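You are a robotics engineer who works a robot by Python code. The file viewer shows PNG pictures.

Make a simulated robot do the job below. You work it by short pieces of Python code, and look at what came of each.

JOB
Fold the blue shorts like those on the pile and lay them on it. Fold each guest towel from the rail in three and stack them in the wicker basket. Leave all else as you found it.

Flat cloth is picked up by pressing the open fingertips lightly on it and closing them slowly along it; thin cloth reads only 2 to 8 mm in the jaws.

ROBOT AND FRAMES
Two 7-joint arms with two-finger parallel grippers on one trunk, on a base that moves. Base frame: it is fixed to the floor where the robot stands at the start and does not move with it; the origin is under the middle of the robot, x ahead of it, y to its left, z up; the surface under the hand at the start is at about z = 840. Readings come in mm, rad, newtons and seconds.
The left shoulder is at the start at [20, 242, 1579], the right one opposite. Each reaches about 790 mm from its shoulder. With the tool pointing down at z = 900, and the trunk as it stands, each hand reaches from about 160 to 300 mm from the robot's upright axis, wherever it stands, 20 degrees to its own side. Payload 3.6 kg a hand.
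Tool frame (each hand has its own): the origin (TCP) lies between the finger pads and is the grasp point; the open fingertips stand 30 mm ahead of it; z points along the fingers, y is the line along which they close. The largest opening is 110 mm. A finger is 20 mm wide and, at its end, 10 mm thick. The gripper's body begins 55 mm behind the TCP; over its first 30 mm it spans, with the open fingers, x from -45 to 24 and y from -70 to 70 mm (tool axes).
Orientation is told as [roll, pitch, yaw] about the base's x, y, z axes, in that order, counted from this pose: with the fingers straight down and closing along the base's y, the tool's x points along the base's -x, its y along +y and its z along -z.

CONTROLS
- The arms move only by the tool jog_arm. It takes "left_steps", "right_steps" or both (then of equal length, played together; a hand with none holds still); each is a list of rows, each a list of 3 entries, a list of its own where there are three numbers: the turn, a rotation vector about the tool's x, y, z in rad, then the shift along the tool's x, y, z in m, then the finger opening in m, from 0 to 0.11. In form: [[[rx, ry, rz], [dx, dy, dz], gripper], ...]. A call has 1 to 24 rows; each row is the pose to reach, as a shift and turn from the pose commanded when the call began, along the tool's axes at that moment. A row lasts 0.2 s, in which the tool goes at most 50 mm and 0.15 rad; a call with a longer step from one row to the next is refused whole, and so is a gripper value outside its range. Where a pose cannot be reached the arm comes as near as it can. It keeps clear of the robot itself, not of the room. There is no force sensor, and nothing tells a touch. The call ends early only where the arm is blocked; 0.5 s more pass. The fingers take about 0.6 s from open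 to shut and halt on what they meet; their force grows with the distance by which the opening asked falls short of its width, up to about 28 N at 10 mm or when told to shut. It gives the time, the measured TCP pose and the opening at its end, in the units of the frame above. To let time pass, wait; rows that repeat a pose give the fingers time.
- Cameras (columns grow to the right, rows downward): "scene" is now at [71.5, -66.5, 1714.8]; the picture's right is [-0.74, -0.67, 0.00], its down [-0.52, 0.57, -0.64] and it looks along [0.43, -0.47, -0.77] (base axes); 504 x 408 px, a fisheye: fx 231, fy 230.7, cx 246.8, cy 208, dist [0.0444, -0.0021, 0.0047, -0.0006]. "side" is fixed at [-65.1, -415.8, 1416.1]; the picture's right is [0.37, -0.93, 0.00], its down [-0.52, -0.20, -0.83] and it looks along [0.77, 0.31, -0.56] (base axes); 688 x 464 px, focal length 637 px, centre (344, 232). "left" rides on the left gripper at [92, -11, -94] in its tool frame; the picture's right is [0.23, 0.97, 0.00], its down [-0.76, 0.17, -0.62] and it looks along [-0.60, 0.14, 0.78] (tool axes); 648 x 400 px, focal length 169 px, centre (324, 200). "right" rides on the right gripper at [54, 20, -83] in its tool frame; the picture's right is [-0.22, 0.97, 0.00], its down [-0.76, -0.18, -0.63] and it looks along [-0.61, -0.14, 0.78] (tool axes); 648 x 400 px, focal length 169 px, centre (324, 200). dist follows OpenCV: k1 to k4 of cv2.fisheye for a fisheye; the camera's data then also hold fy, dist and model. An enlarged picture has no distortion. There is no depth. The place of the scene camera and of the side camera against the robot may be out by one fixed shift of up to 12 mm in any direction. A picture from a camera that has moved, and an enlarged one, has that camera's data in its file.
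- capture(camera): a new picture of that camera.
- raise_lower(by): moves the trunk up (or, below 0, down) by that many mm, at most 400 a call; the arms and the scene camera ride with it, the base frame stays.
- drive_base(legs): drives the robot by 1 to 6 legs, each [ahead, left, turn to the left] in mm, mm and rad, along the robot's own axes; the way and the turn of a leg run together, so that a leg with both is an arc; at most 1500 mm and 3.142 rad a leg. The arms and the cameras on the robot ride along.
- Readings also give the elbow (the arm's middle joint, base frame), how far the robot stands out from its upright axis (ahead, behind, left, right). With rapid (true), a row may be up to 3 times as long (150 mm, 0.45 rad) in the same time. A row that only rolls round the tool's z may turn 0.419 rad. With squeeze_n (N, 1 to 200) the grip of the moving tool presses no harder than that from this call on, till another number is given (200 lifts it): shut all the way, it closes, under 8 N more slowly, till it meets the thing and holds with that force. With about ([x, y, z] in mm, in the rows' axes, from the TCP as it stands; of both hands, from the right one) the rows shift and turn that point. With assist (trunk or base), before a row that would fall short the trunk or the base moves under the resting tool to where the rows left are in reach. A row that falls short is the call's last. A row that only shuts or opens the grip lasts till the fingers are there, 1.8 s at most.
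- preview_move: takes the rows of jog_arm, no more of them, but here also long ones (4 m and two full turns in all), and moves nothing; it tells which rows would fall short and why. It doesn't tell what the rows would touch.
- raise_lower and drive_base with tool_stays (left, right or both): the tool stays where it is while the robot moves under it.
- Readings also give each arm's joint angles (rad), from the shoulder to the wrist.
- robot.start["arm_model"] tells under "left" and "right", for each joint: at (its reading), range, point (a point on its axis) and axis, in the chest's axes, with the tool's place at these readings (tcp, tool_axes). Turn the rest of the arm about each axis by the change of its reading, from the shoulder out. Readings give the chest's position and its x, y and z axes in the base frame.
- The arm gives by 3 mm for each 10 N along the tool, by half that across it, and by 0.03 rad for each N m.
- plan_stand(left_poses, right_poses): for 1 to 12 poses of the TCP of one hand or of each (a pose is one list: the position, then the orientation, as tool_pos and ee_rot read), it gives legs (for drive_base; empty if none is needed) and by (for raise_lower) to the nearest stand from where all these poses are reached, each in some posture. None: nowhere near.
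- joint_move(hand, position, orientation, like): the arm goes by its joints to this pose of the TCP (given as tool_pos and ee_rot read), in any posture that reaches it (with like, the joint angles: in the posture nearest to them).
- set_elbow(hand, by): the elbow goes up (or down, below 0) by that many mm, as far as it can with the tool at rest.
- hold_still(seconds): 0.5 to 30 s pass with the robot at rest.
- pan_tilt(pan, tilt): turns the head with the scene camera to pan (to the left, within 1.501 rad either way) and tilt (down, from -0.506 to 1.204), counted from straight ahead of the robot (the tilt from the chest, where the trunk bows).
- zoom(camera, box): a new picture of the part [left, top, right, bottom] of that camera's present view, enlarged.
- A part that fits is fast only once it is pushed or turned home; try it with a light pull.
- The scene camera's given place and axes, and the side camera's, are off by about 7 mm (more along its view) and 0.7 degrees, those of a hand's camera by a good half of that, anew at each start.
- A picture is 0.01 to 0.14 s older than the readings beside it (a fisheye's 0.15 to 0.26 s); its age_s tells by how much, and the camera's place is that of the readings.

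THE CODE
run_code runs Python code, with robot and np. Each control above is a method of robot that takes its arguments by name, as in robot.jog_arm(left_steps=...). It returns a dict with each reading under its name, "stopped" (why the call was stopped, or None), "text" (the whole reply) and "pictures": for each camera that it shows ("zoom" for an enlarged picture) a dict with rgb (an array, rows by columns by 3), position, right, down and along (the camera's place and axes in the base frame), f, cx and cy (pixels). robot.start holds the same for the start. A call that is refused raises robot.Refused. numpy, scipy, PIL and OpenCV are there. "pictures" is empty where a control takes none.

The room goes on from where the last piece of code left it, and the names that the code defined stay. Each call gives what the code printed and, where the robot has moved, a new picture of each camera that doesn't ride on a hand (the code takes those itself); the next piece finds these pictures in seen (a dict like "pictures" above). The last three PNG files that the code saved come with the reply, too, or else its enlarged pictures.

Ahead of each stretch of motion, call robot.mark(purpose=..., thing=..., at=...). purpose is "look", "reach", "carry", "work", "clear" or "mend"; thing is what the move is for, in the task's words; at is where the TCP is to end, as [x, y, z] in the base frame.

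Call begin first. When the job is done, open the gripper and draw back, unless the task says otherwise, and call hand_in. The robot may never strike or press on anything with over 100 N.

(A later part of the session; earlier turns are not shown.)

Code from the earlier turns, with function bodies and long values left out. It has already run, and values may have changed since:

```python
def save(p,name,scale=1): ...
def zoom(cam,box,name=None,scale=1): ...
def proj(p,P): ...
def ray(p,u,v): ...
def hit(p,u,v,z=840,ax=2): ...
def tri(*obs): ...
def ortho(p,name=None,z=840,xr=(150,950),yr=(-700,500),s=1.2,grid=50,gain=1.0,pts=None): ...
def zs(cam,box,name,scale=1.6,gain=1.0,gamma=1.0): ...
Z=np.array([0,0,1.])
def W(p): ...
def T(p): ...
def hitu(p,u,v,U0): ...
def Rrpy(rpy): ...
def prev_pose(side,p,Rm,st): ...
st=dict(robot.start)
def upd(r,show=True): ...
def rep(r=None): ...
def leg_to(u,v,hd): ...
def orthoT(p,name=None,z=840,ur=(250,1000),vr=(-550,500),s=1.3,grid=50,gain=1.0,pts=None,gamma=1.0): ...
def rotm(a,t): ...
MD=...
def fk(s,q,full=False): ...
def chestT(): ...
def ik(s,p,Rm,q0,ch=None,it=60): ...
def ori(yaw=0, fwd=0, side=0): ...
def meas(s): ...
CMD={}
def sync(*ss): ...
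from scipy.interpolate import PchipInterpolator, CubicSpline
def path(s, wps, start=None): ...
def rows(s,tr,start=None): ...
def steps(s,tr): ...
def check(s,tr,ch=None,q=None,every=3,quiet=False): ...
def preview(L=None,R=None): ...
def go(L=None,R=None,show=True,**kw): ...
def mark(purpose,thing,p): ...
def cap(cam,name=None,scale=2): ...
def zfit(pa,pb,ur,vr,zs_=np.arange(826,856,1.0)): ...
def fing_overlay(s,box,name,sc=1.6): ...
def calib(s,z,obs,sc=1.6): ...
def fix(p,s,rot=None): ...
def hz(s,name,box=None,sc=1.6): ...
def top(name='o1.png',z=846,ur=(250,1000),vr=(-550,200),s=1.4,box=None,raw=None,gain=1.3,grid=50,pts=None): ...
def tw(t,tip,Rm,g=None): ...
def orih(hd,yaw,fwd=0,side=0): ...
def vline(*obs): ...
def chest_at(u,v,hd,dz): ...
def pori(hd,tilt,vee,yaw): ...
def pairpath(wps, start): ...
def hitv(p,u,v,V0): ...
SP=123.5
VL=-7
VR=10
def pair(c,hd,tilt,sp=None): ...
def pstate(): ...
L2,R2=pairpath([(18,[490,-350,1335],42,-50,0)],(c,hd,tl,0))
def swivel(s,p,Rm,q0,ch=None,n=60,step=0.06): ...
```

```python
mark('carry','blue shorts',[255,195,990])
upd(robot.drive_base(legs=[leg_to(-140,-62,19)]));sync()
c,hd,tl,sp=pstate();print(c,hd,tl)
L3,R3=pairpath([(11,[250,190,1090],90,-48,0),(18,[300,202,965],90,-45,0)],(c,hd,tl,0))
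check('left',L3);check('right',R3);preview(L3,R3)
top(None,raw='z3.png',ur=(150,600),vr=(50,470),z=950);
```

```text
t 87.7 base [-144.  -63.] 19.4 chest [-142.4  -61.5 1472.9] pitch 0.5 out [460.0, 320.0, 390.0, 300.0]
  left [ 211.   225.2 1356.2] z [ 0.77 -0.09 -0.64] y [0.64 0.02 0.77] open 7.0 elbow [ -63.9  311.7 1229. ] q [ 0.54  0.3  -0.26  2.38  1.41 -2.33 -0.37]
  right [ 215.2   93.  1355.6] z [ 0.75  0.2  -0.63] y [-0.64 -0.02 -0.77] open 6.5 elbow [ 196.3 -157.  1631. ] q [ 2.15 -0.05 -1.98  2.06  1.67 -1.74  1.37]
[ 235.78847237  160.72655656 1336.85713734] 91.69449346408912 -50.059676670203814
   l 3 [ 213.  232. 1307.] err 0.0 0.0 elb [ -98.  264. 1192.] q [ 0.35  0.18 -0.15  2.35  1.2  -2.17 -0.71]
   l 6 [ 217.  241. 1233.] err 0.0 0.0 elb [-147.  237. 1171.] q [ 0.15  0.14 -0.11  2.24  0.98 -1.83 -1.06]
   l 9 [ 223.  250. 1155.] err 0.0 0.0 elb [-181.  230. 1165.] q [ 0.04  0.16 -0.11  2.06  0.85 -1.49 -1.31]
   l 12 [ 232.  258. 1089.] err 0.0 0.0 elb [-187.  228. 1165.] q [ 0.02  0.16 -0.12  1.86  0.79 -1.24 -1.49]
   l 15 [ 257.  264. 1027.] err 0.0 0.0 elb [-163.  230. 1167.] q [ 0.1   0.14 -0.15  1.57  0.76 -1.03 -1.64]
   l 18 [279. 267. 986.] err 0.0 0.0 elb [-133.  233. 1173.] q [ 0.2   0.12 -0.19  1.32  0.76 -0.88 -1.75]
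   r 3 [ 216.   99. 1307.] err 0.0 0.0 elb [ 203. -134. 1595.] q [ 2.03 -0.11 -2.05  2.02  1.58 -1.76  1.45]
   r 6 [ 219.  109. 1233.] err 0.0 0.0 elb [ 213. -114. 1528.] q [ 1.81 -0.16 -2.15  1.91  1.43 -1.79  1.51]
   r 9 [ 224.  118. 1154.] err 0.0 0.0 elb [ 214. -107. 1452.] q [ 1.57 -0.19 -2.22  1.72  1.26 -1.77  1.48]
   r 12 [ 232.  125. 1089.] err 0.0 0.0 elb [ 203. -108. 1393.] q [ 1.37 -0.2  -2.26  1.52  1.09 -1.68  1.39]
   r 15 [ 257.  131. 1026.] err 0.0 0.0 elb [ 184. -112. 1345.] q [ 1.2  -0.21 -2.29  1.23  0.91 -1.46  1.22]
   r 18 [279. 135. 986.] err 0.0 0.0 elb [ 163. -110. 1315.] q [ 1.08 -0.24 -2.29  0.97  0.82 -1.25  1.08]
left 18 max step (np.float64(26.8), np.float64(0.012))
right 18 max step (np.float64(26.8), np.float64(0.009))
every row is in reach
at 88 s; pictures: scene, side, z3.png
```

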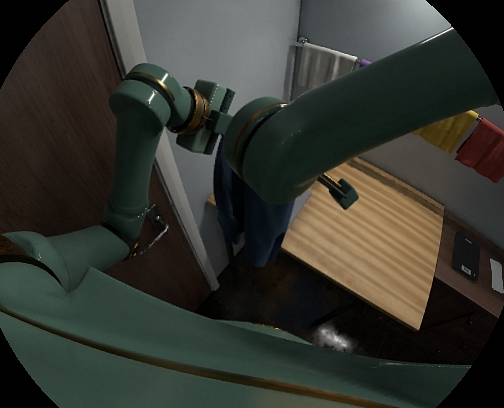

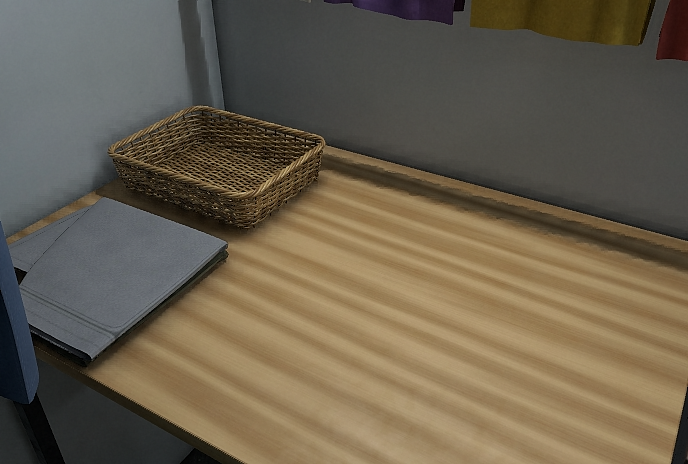

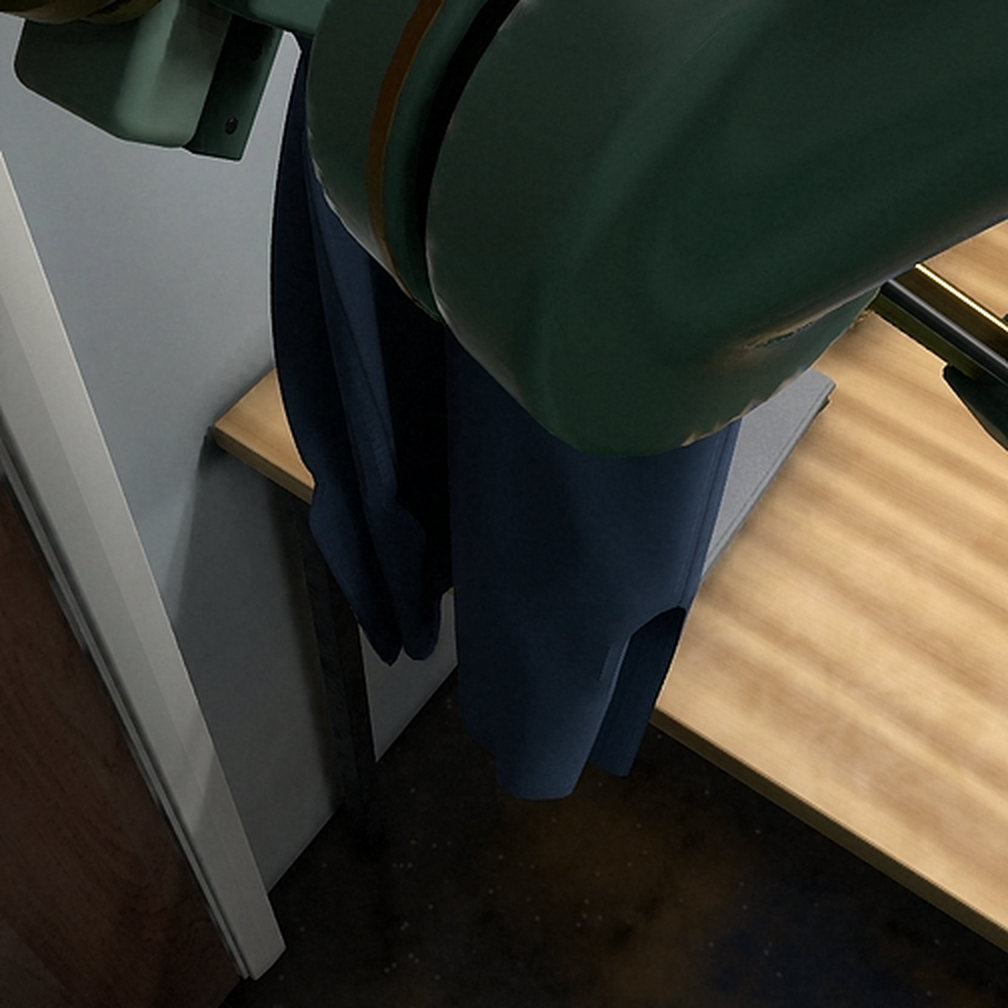

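```python
go(L3,R3)
top(None,raw='z3.png',ur=(150,600),vr=(50,470),z=900);cap('left','l.png');
```

```text
t 95.6 base [-143.6  -63. ] 19.4 chest [-140.7  -61.7 1472.5] pitch 0.5 out [540.0, 320.0, 360.0, 300.0]
  left [279.8 267.8 985.5] z [ 0.7  -0.12 -0.7 ] y [ 0.71 -0.    0.7 ] open 7.0 elbow [-134.8  256.3 1178.1] q [ 0.22  0.21 -0.31  1.32  0.77 -0.83 -1.64]
  right [280.3 135.  985.7] z [ 0.7   0.17 -0.69] y [-0.7   0.   -0.71] open 6.5 elbow [ 162.2 -128.  1293. ] q [ 1.   -0.18 -2.1   0.98  0.68 -1.32  0.99]
at 96 s; pictures: scene, side, z3.png, l.png
```

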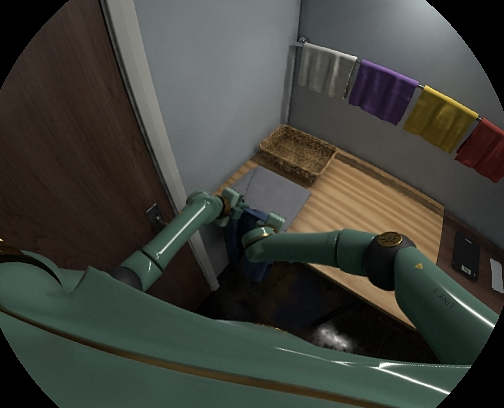

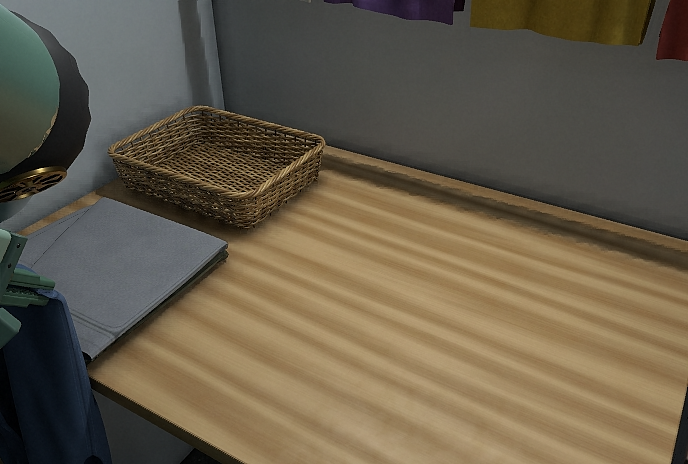

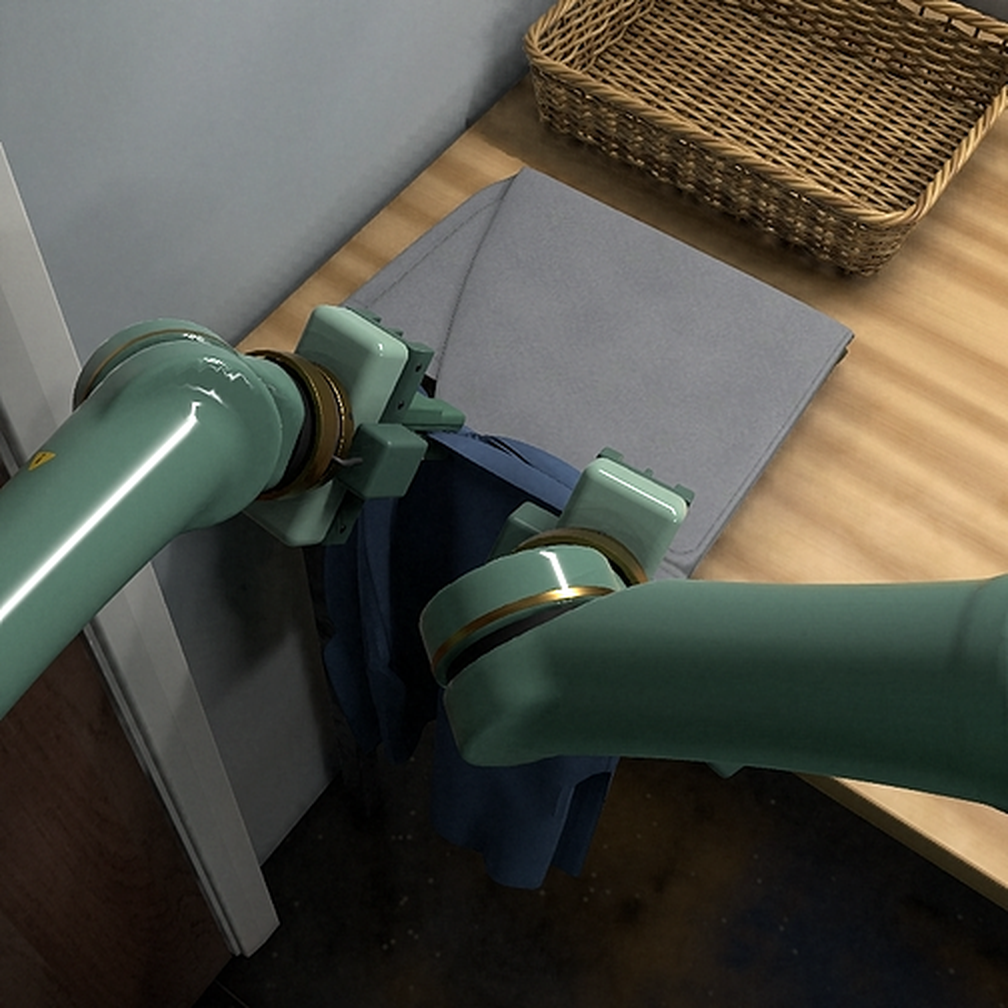

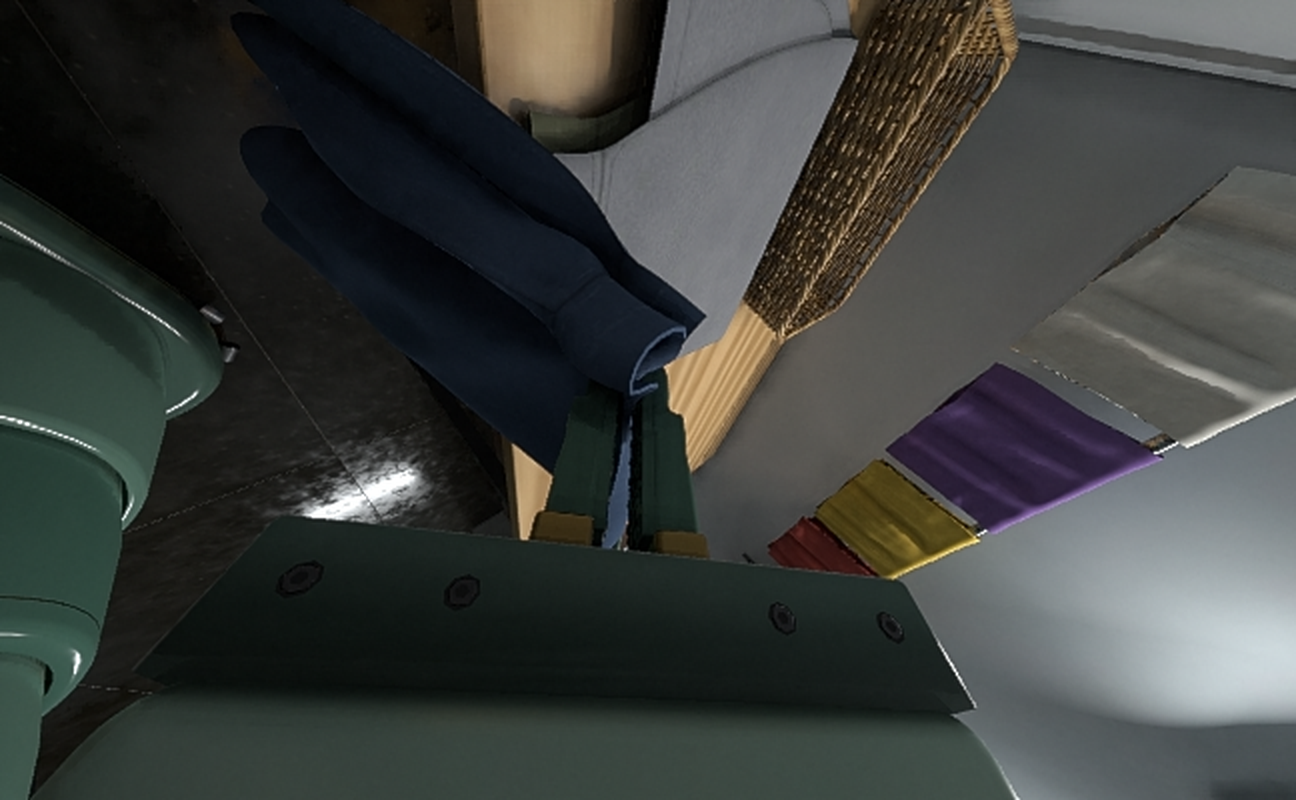

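```python
mark('carry','blue shorts',[590,208,1090])
upd(robot.drive_base(legs=[leg_to(-35,-58,19)]));sync();print(pstate())
top(None,raw='z3.png',ur=(150,600),vr=(50,470),z=900);cap('left','l.png');cap('right','r.png');
```

```text
t 98.4 base [-31.  -59.3] 18.6 chest [ -32.5  -57.3 1472.4] pitch 0.5 out [540.0, 330.0, 360.0, 300.0]
  left [391.1 268.5 986.2] z [ 0.7  -0.13 -0.71] y [ 0.71 -0.01  0.7 ] open 7.0 elbow [ -23.1  260.7 1178. ] q [ 0.22  0.21 -0.31  1.33  0.77 -0.84 -1.64]
  right [391.3 135.8 986.7] z [ 0.7   0.17 -0.7 ] y [-0.71  0.01 -0.71] open 6.5 elbow [ 271.4 -127.  1294. ] q [ 1.   -0.18 -2.1   0.98  0.69 -1.31  0.98]
(array([412.12578493, 202.721237  , 965.40894262]), np.float64(90.07951989498747), np.float64(-44.848915061812185), np.float64(123.73592953428917))
at 100 s; pictures: scene, side, z3.png, l.png, r.png
```

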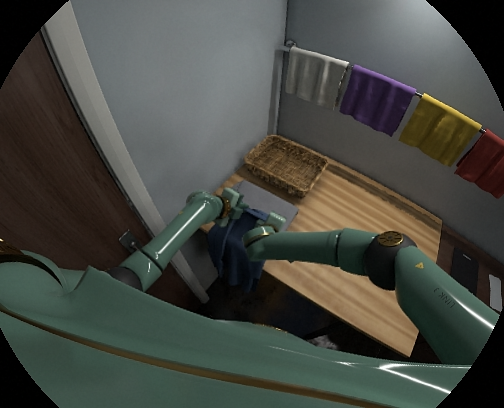

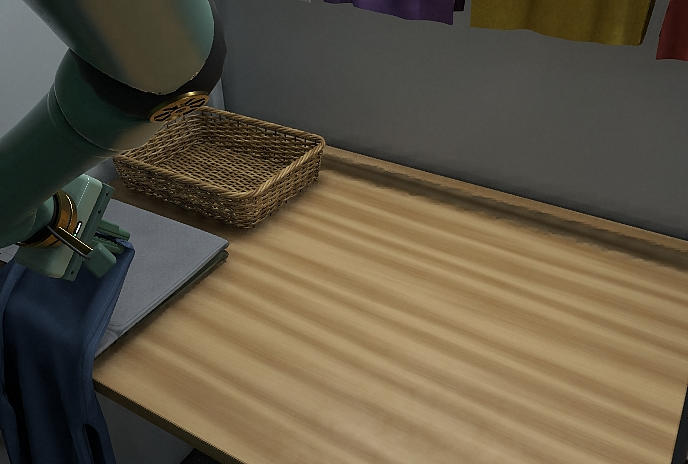

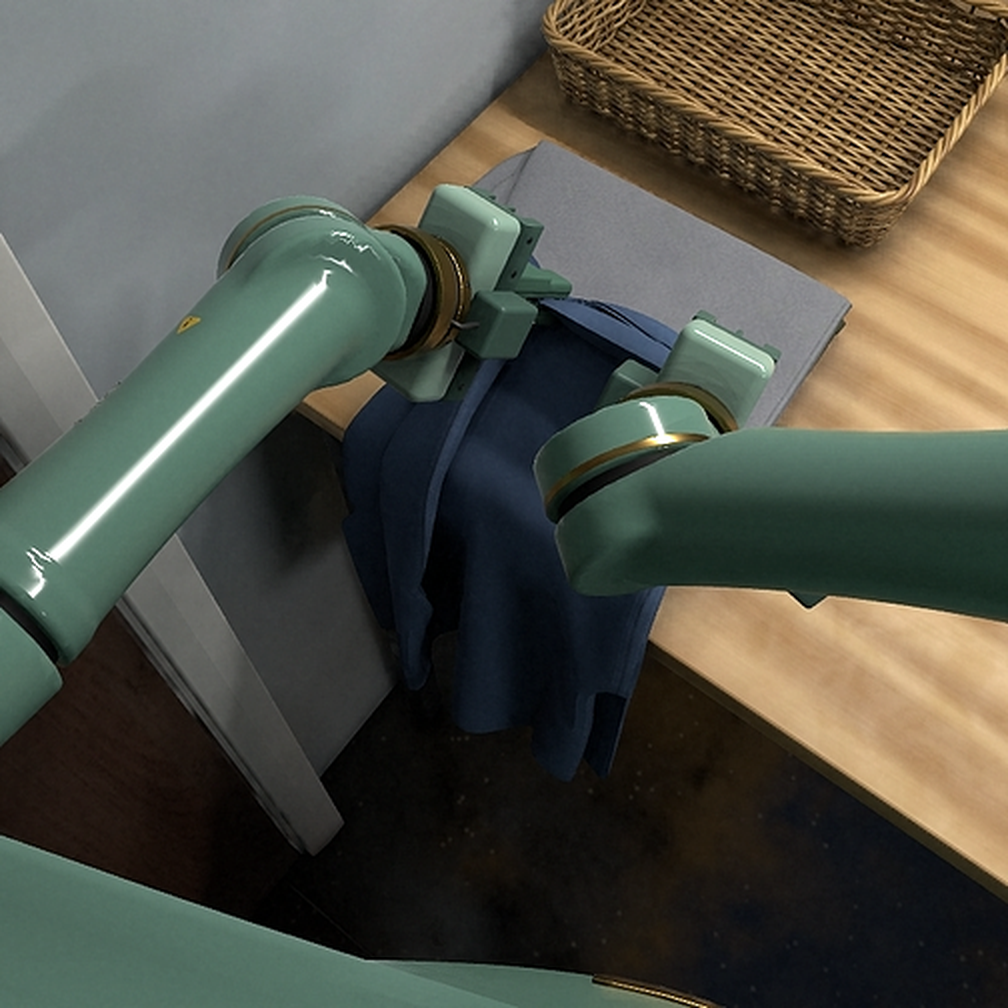

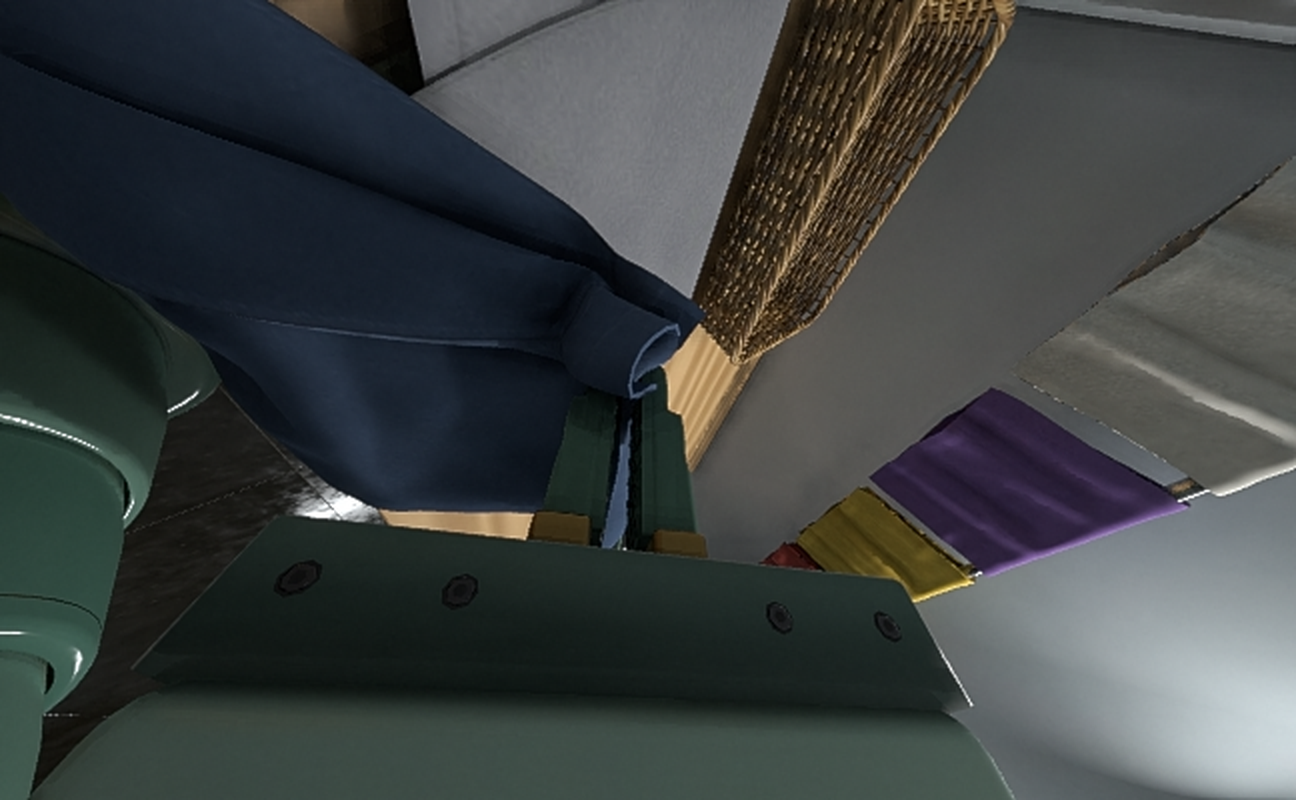

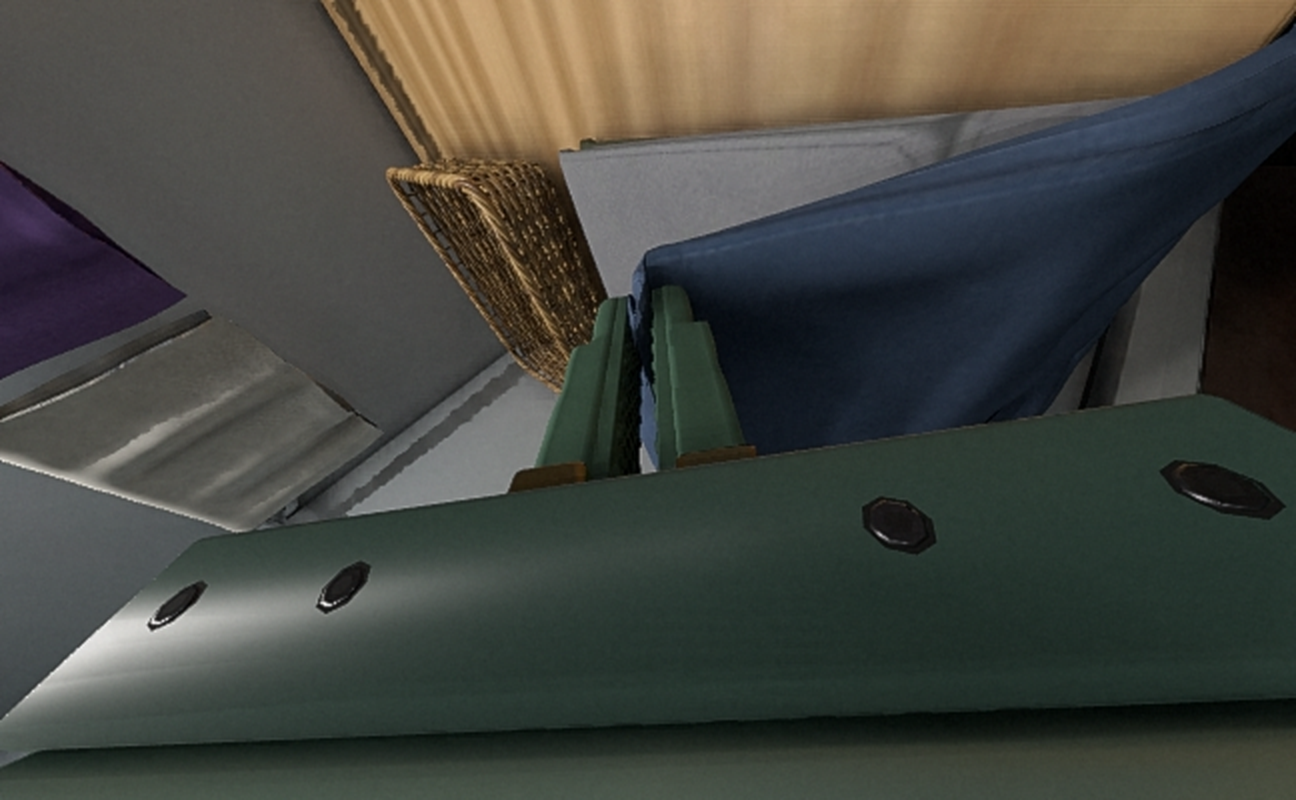

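```python
zs('scene',[195,200,285,300],'z1.png',2.0,2.0,0.7);zs('side',[0,220,180,420],'z2.png',2.0,1.8,0.7);zs('left',[0,0,330,270],'z3.png',1.8,2.0,0.7);
```

```text
at 101 s; pictures: z1.png, z2.png, z3.png
```

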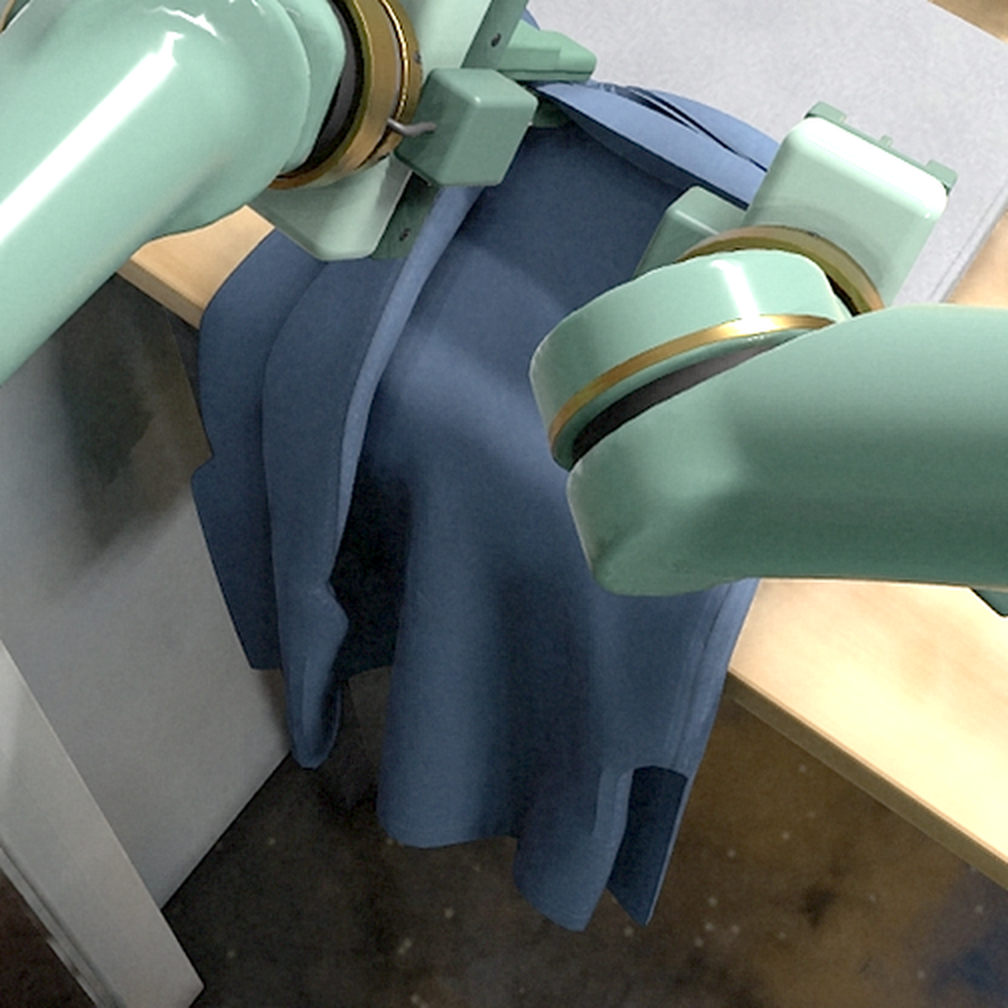

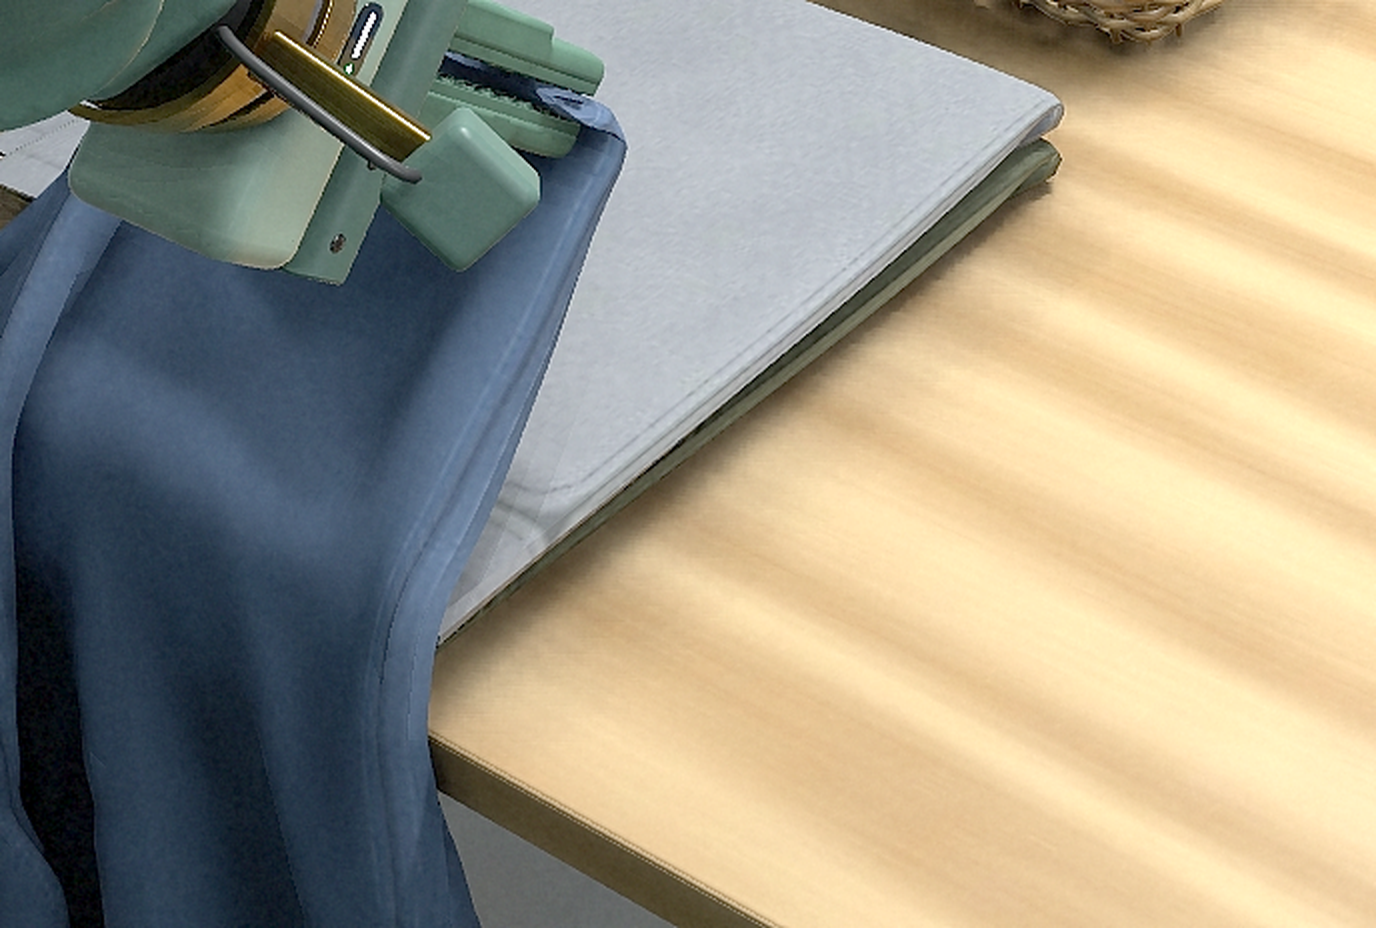

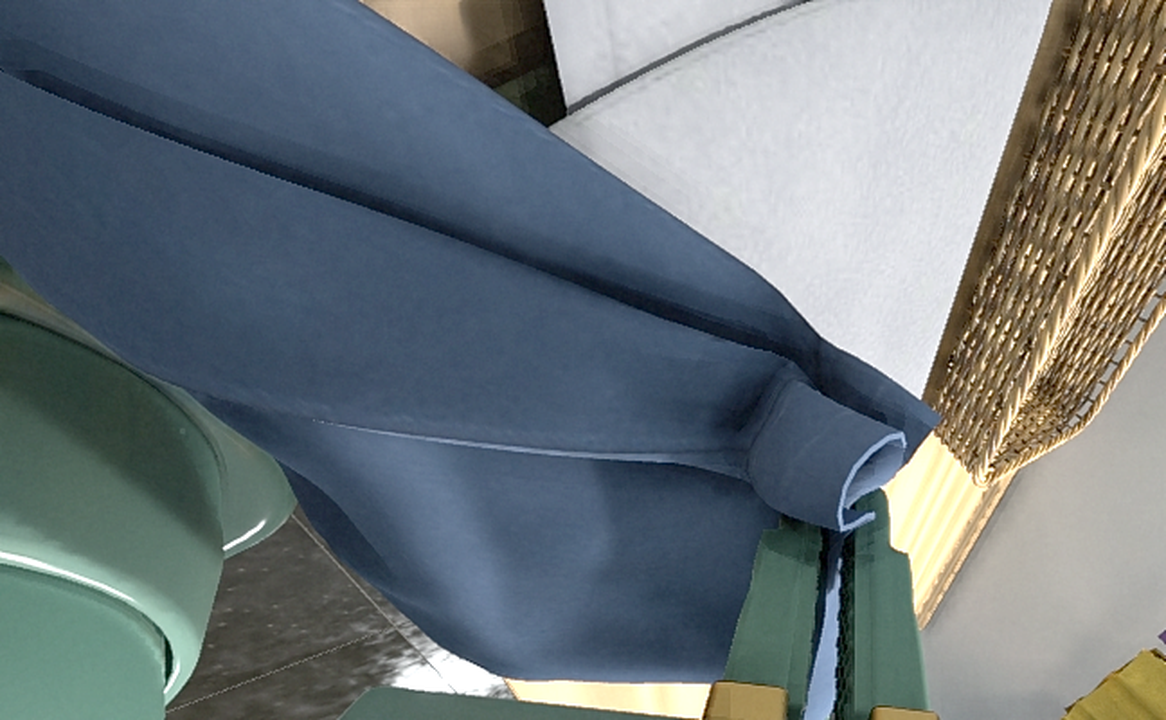

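```python
c,hd,tl,sp=pstate()
L3,R3=pairpath([(9,[300,200,985],90,-15,0),(15,[255,200,1000],90,10,0)],(c,hd,tl,0))
check('left',L3);check('right',R3);t=preview(L3,R3)
```

```text
l 3 [363. 267. 993.] err 0.0 0.0 elb [ -40.  260. 1174.] q [ 0.16  0.22 -0.28  1.46  0.76 -1.07 -1.48]
   l 6 [ 324.  266. 1004.] err 0.0 0.0 elb [ -50.  263. 1174.] q [ 0.13  0.24 -0.26  1.6   0.83 -1.43 -1.28]
   l 9 [ 292.  265. 1014.] err 0.0 0.0 elb [ -44.  264. 1175.] q [ 0.15  0.24 -0.25  1.66  0.97 -1.8  -1.08]
   l 12 [ 272.  265. 1023.] err 0.0 0.0 elb [ -19.  264. 1180.] q [ 0.24  0.21 -0.26  1.61  1.17 -2.2  -0.83]
   l 15 [ 260.  265. 1029.] err 0.0 0.0 elb [   4.  280. 1192.] q [ 0.33  0.25 -0.35  1.52  1.43 -2.47 -0.56]
   r 3 [363. 135. 993.] err 0.0 0.0 elb [ 284. -134. 1305.] q [ 1.04 -0.14 -2.08  1.13  0.81 -1.34  0.97]
   r 6 [ 324.  134. 1004.] err 0.0 0.0 elb [ 298. -141. 1319.] q [ 1.1  -0.1  -2.04  1.28  0.99 -1.33  0.94]
   r 9 [ 292.  133. 1014.] err 0.0 0.0 elb [ 309. -148. 1329.] q [ 1.14 -0.06 -2.    1.36  1.18 -1.26  0.85]
   r 12 [ 272.  133. 1023.] err 0.0 0.0 elb [ 317. -157. 1335.] q [ 1.16 -0.03 -1.94  1.35  1.44 -1.17  0.65]
   r 15 [ 260.  133. 1029.] err 0.0 0.0 elb [ 318. -163. 1332.] q [ 1.14 -0.   -1.88  1.3   1.68 -1.15  0.45]
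left 15 max step (np.float64(13.6), np.float64(0.086))
right 15 max step (np.float64(13.7), np.float64(0.086))
every row is in reach
at 101 s; pictures: scene, side
```

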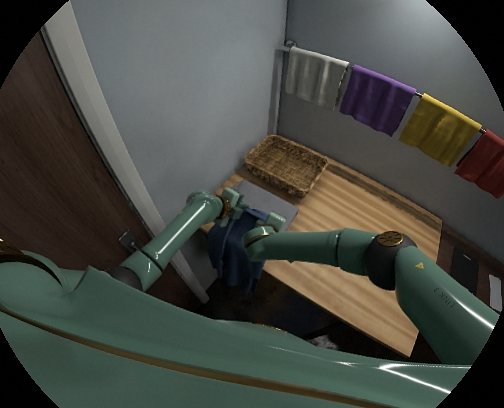

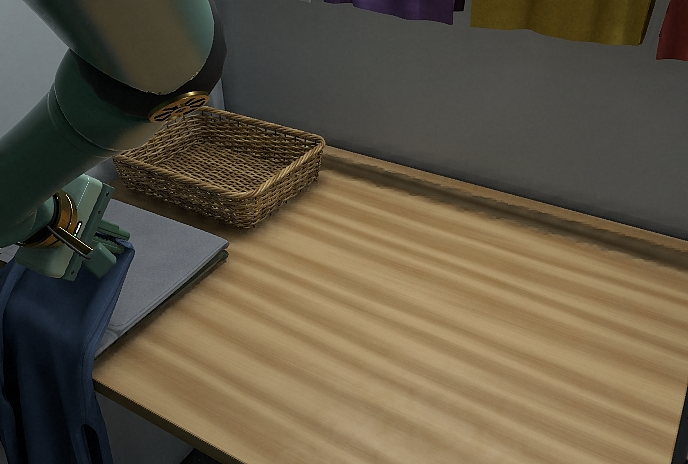

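```python
mark('mend','blue shorts',[260,200,1029])
go(L3,R3)
zs('scene',[185,200,295,320],'z1.png',2.0,2.0,0.7);cap('left','l.png');cap('right','r.png');
```

```text
t 104.9 base [-31.2 -59.3] 18.6 chest [ -31.4  -56.9 1472. ] pitch 0.5 out [480.0, 330.0, 340.0, 300.0]
  left [ 261.1  265.9 1029.4] z [-0.17 -0.12 -0.98] y [ 0.99  0.   -0.17] open 6.8 elbow [   7.   250.5 1183. ] q [ 0.3   0.14 -0.22  1.53  1.35 -2.57 -0.6 ]
  right [ 260.9  134.1 1029. ] z [-0.17  0.18 -0.97] y [-0.98  0.    0.17] open 6.5 elbow [ 309.4 -172.5 1309. ] q [ 1.04  0.02 -1.74  1.3   1.6  -1.28  0.47]
at 106 s; pictures: scene, side, z1.png, l.png, r.png
```

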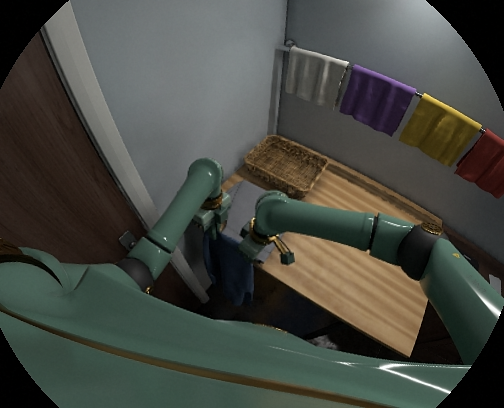

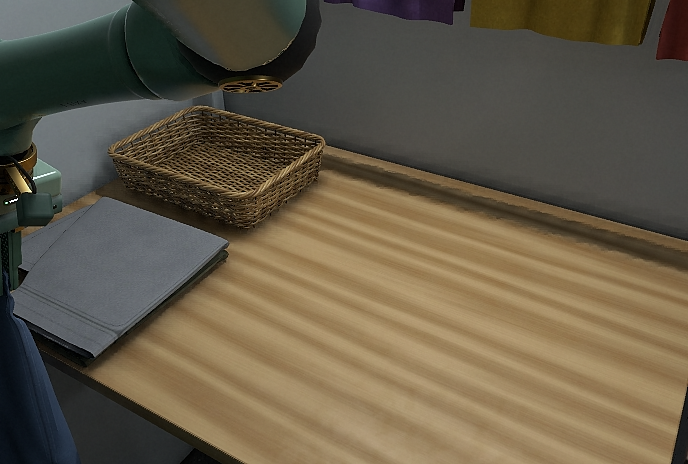

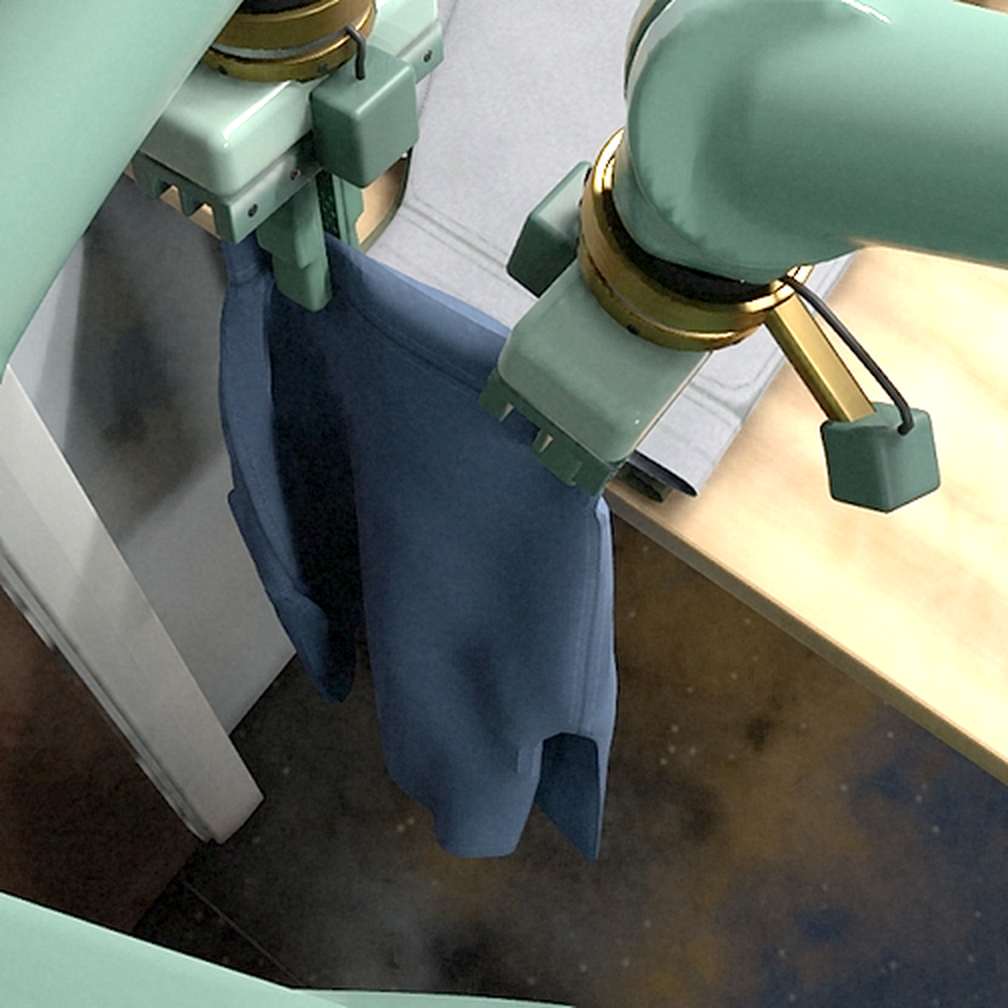

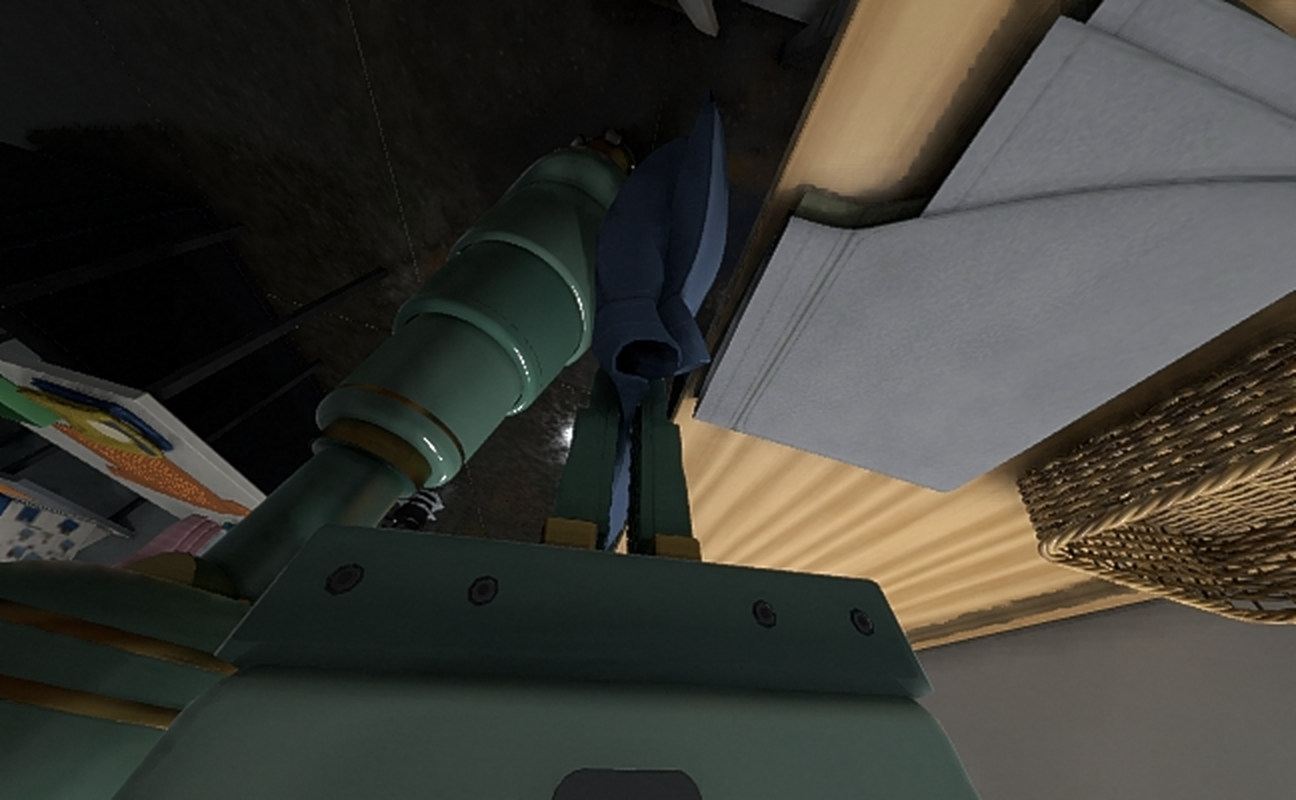

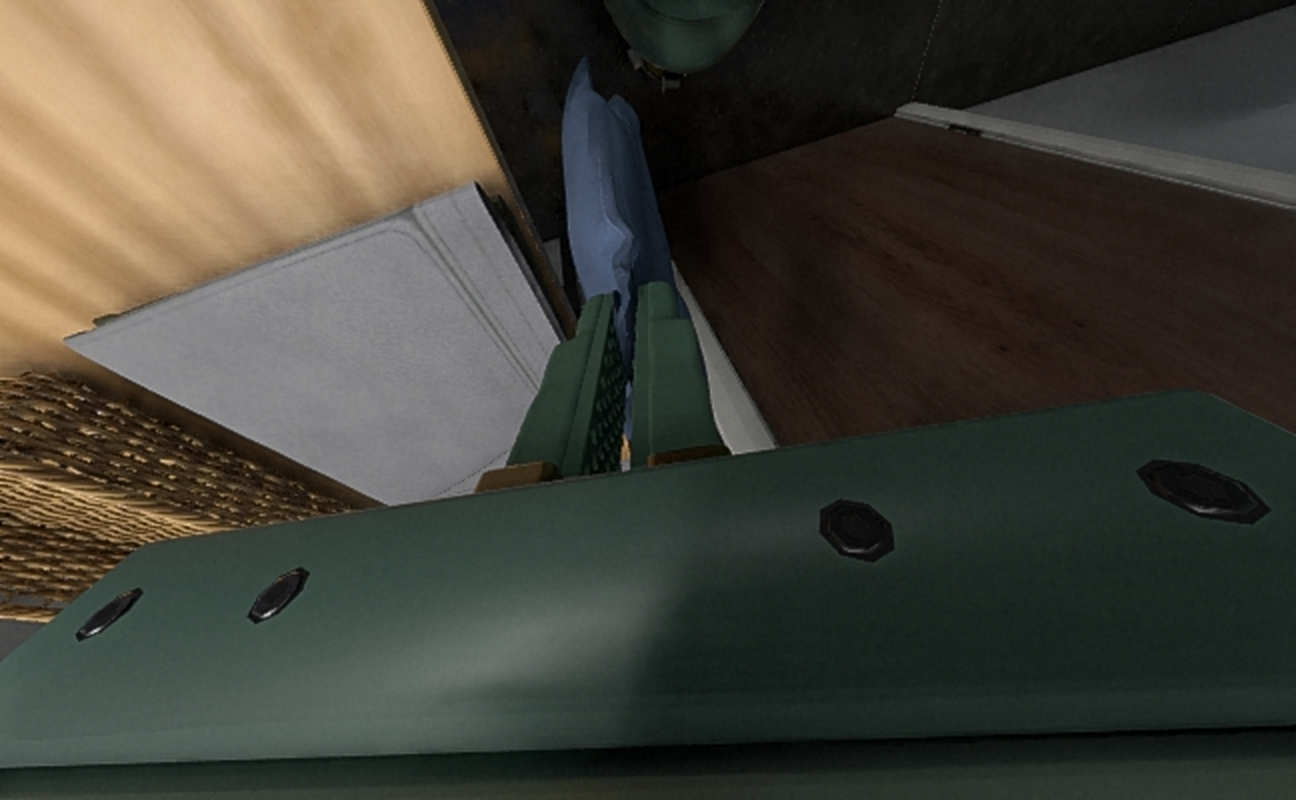

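```python
def pair(c,hd,tilt,roll=0,sp=None):
    sp=sp or SP; c=np.array(c,float)
    Rh=rotm(Z,np.radians(hd)); M=Rh@rotm(np.array([0,-1.,0]),np.radians(roll))@Rh.T
    e=M@Rh[:,0]
    RL=M@pori(hd,tilt,VL,180);RR=M@pori(hd,tilt,VR,0)
    return (c+e*sp/2-30*RL[:,2],RL),(c-e*sp/2-30*RR[:,2],RR)
def pairpath(wps,start):
    # wps: (row, centre, hd, tilt, roll, opening)
    ts=np.array([0]+[w[0] for w in wps],float);vals=np.array([[*start[0],*start[1:4]]]+[[*w[1],*w[2:5]] for w in wps],float);gs=[start[4]]+[w[5] for w in wps]
    tt=np.arange(1,int(ts[-1])+1);t2=np.r_[-1,ts,ts[-1]+1];v2=np.concatenate([vals[:1],vals,vals[-1:]])
    X=0.6*PchipInterpolator(t2,v2,axis=0)(tt)+0.4*PchipInterpolator(ts,vals,axis=0)(tt);G=np.interp(tt,ts,gs)
    L_=[];R_=[]
    for x,g in zip(X,G):
        a_,b_=pair(x[:3],x[3],x[4],x[5]);L_.append((*a_,g));R_.append((*b_,g))
    return L_,R_
L3,R3=pairpath([(8,[265,225,975],90,10,12,0)],([255,200,1000],90,10,0,0))
print(L3[-1][0],R3[-1][0],L3[-1][1][:,2]);check('left',L3,every=8);t=preview(L3,R3)
if 'every row' in t:
    go(L3,R3)
    zs('scene',[185,200,295,320],'z1.png',2.0,2.0,0.7);cap('left','l.png');
```

```text
[ 270.17061491  282.87999511 1017.28190304] [270.13030215 153.45450762 989.53793375] [-0.17235383  0.08402064 -0.9814452 ]
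   l 8 [ 270.  283. 1017.] err 0.1 0.0 elb [  15.  246. 1185.] q [ 0.32  0.13 -0.29  1.47  1.05 -2.45 -0.67]
left 8 max step (np.float64(3.8), np.float64(0.034))
right 8 max step (np.float64(7.3), np.float64(0.034))
every row is in reach
t 110.8 base [-31.2 -59.3] 18.6 chest [ -31.3  -57.1 1472. ] pitch 0.5 out [480.0, 330.0, 350.0, 300.0]
  left [ 271.4  282.9 1017.2] z [-0.18  0.08 -0.98] y [ 0.98  0.04 -0.17] open 6.8 elbow [  15.8  259.  1189.1] q [ 0.34  0.17 -0.35  1.47  1.12 -2.44 -0.62]
  right [271.3 153.7 988.8] z [-0.17  0.37 -0.91] y [-0.98 -0.04  0.17] open 6.5 elbow [ 288.1 -183.3 1276.1] q [ 0.91  0.03 -1.68  1.16  1.45 -0.99  0.18]
at 112 s; pictures: scene, side, z1.png, l.png
```

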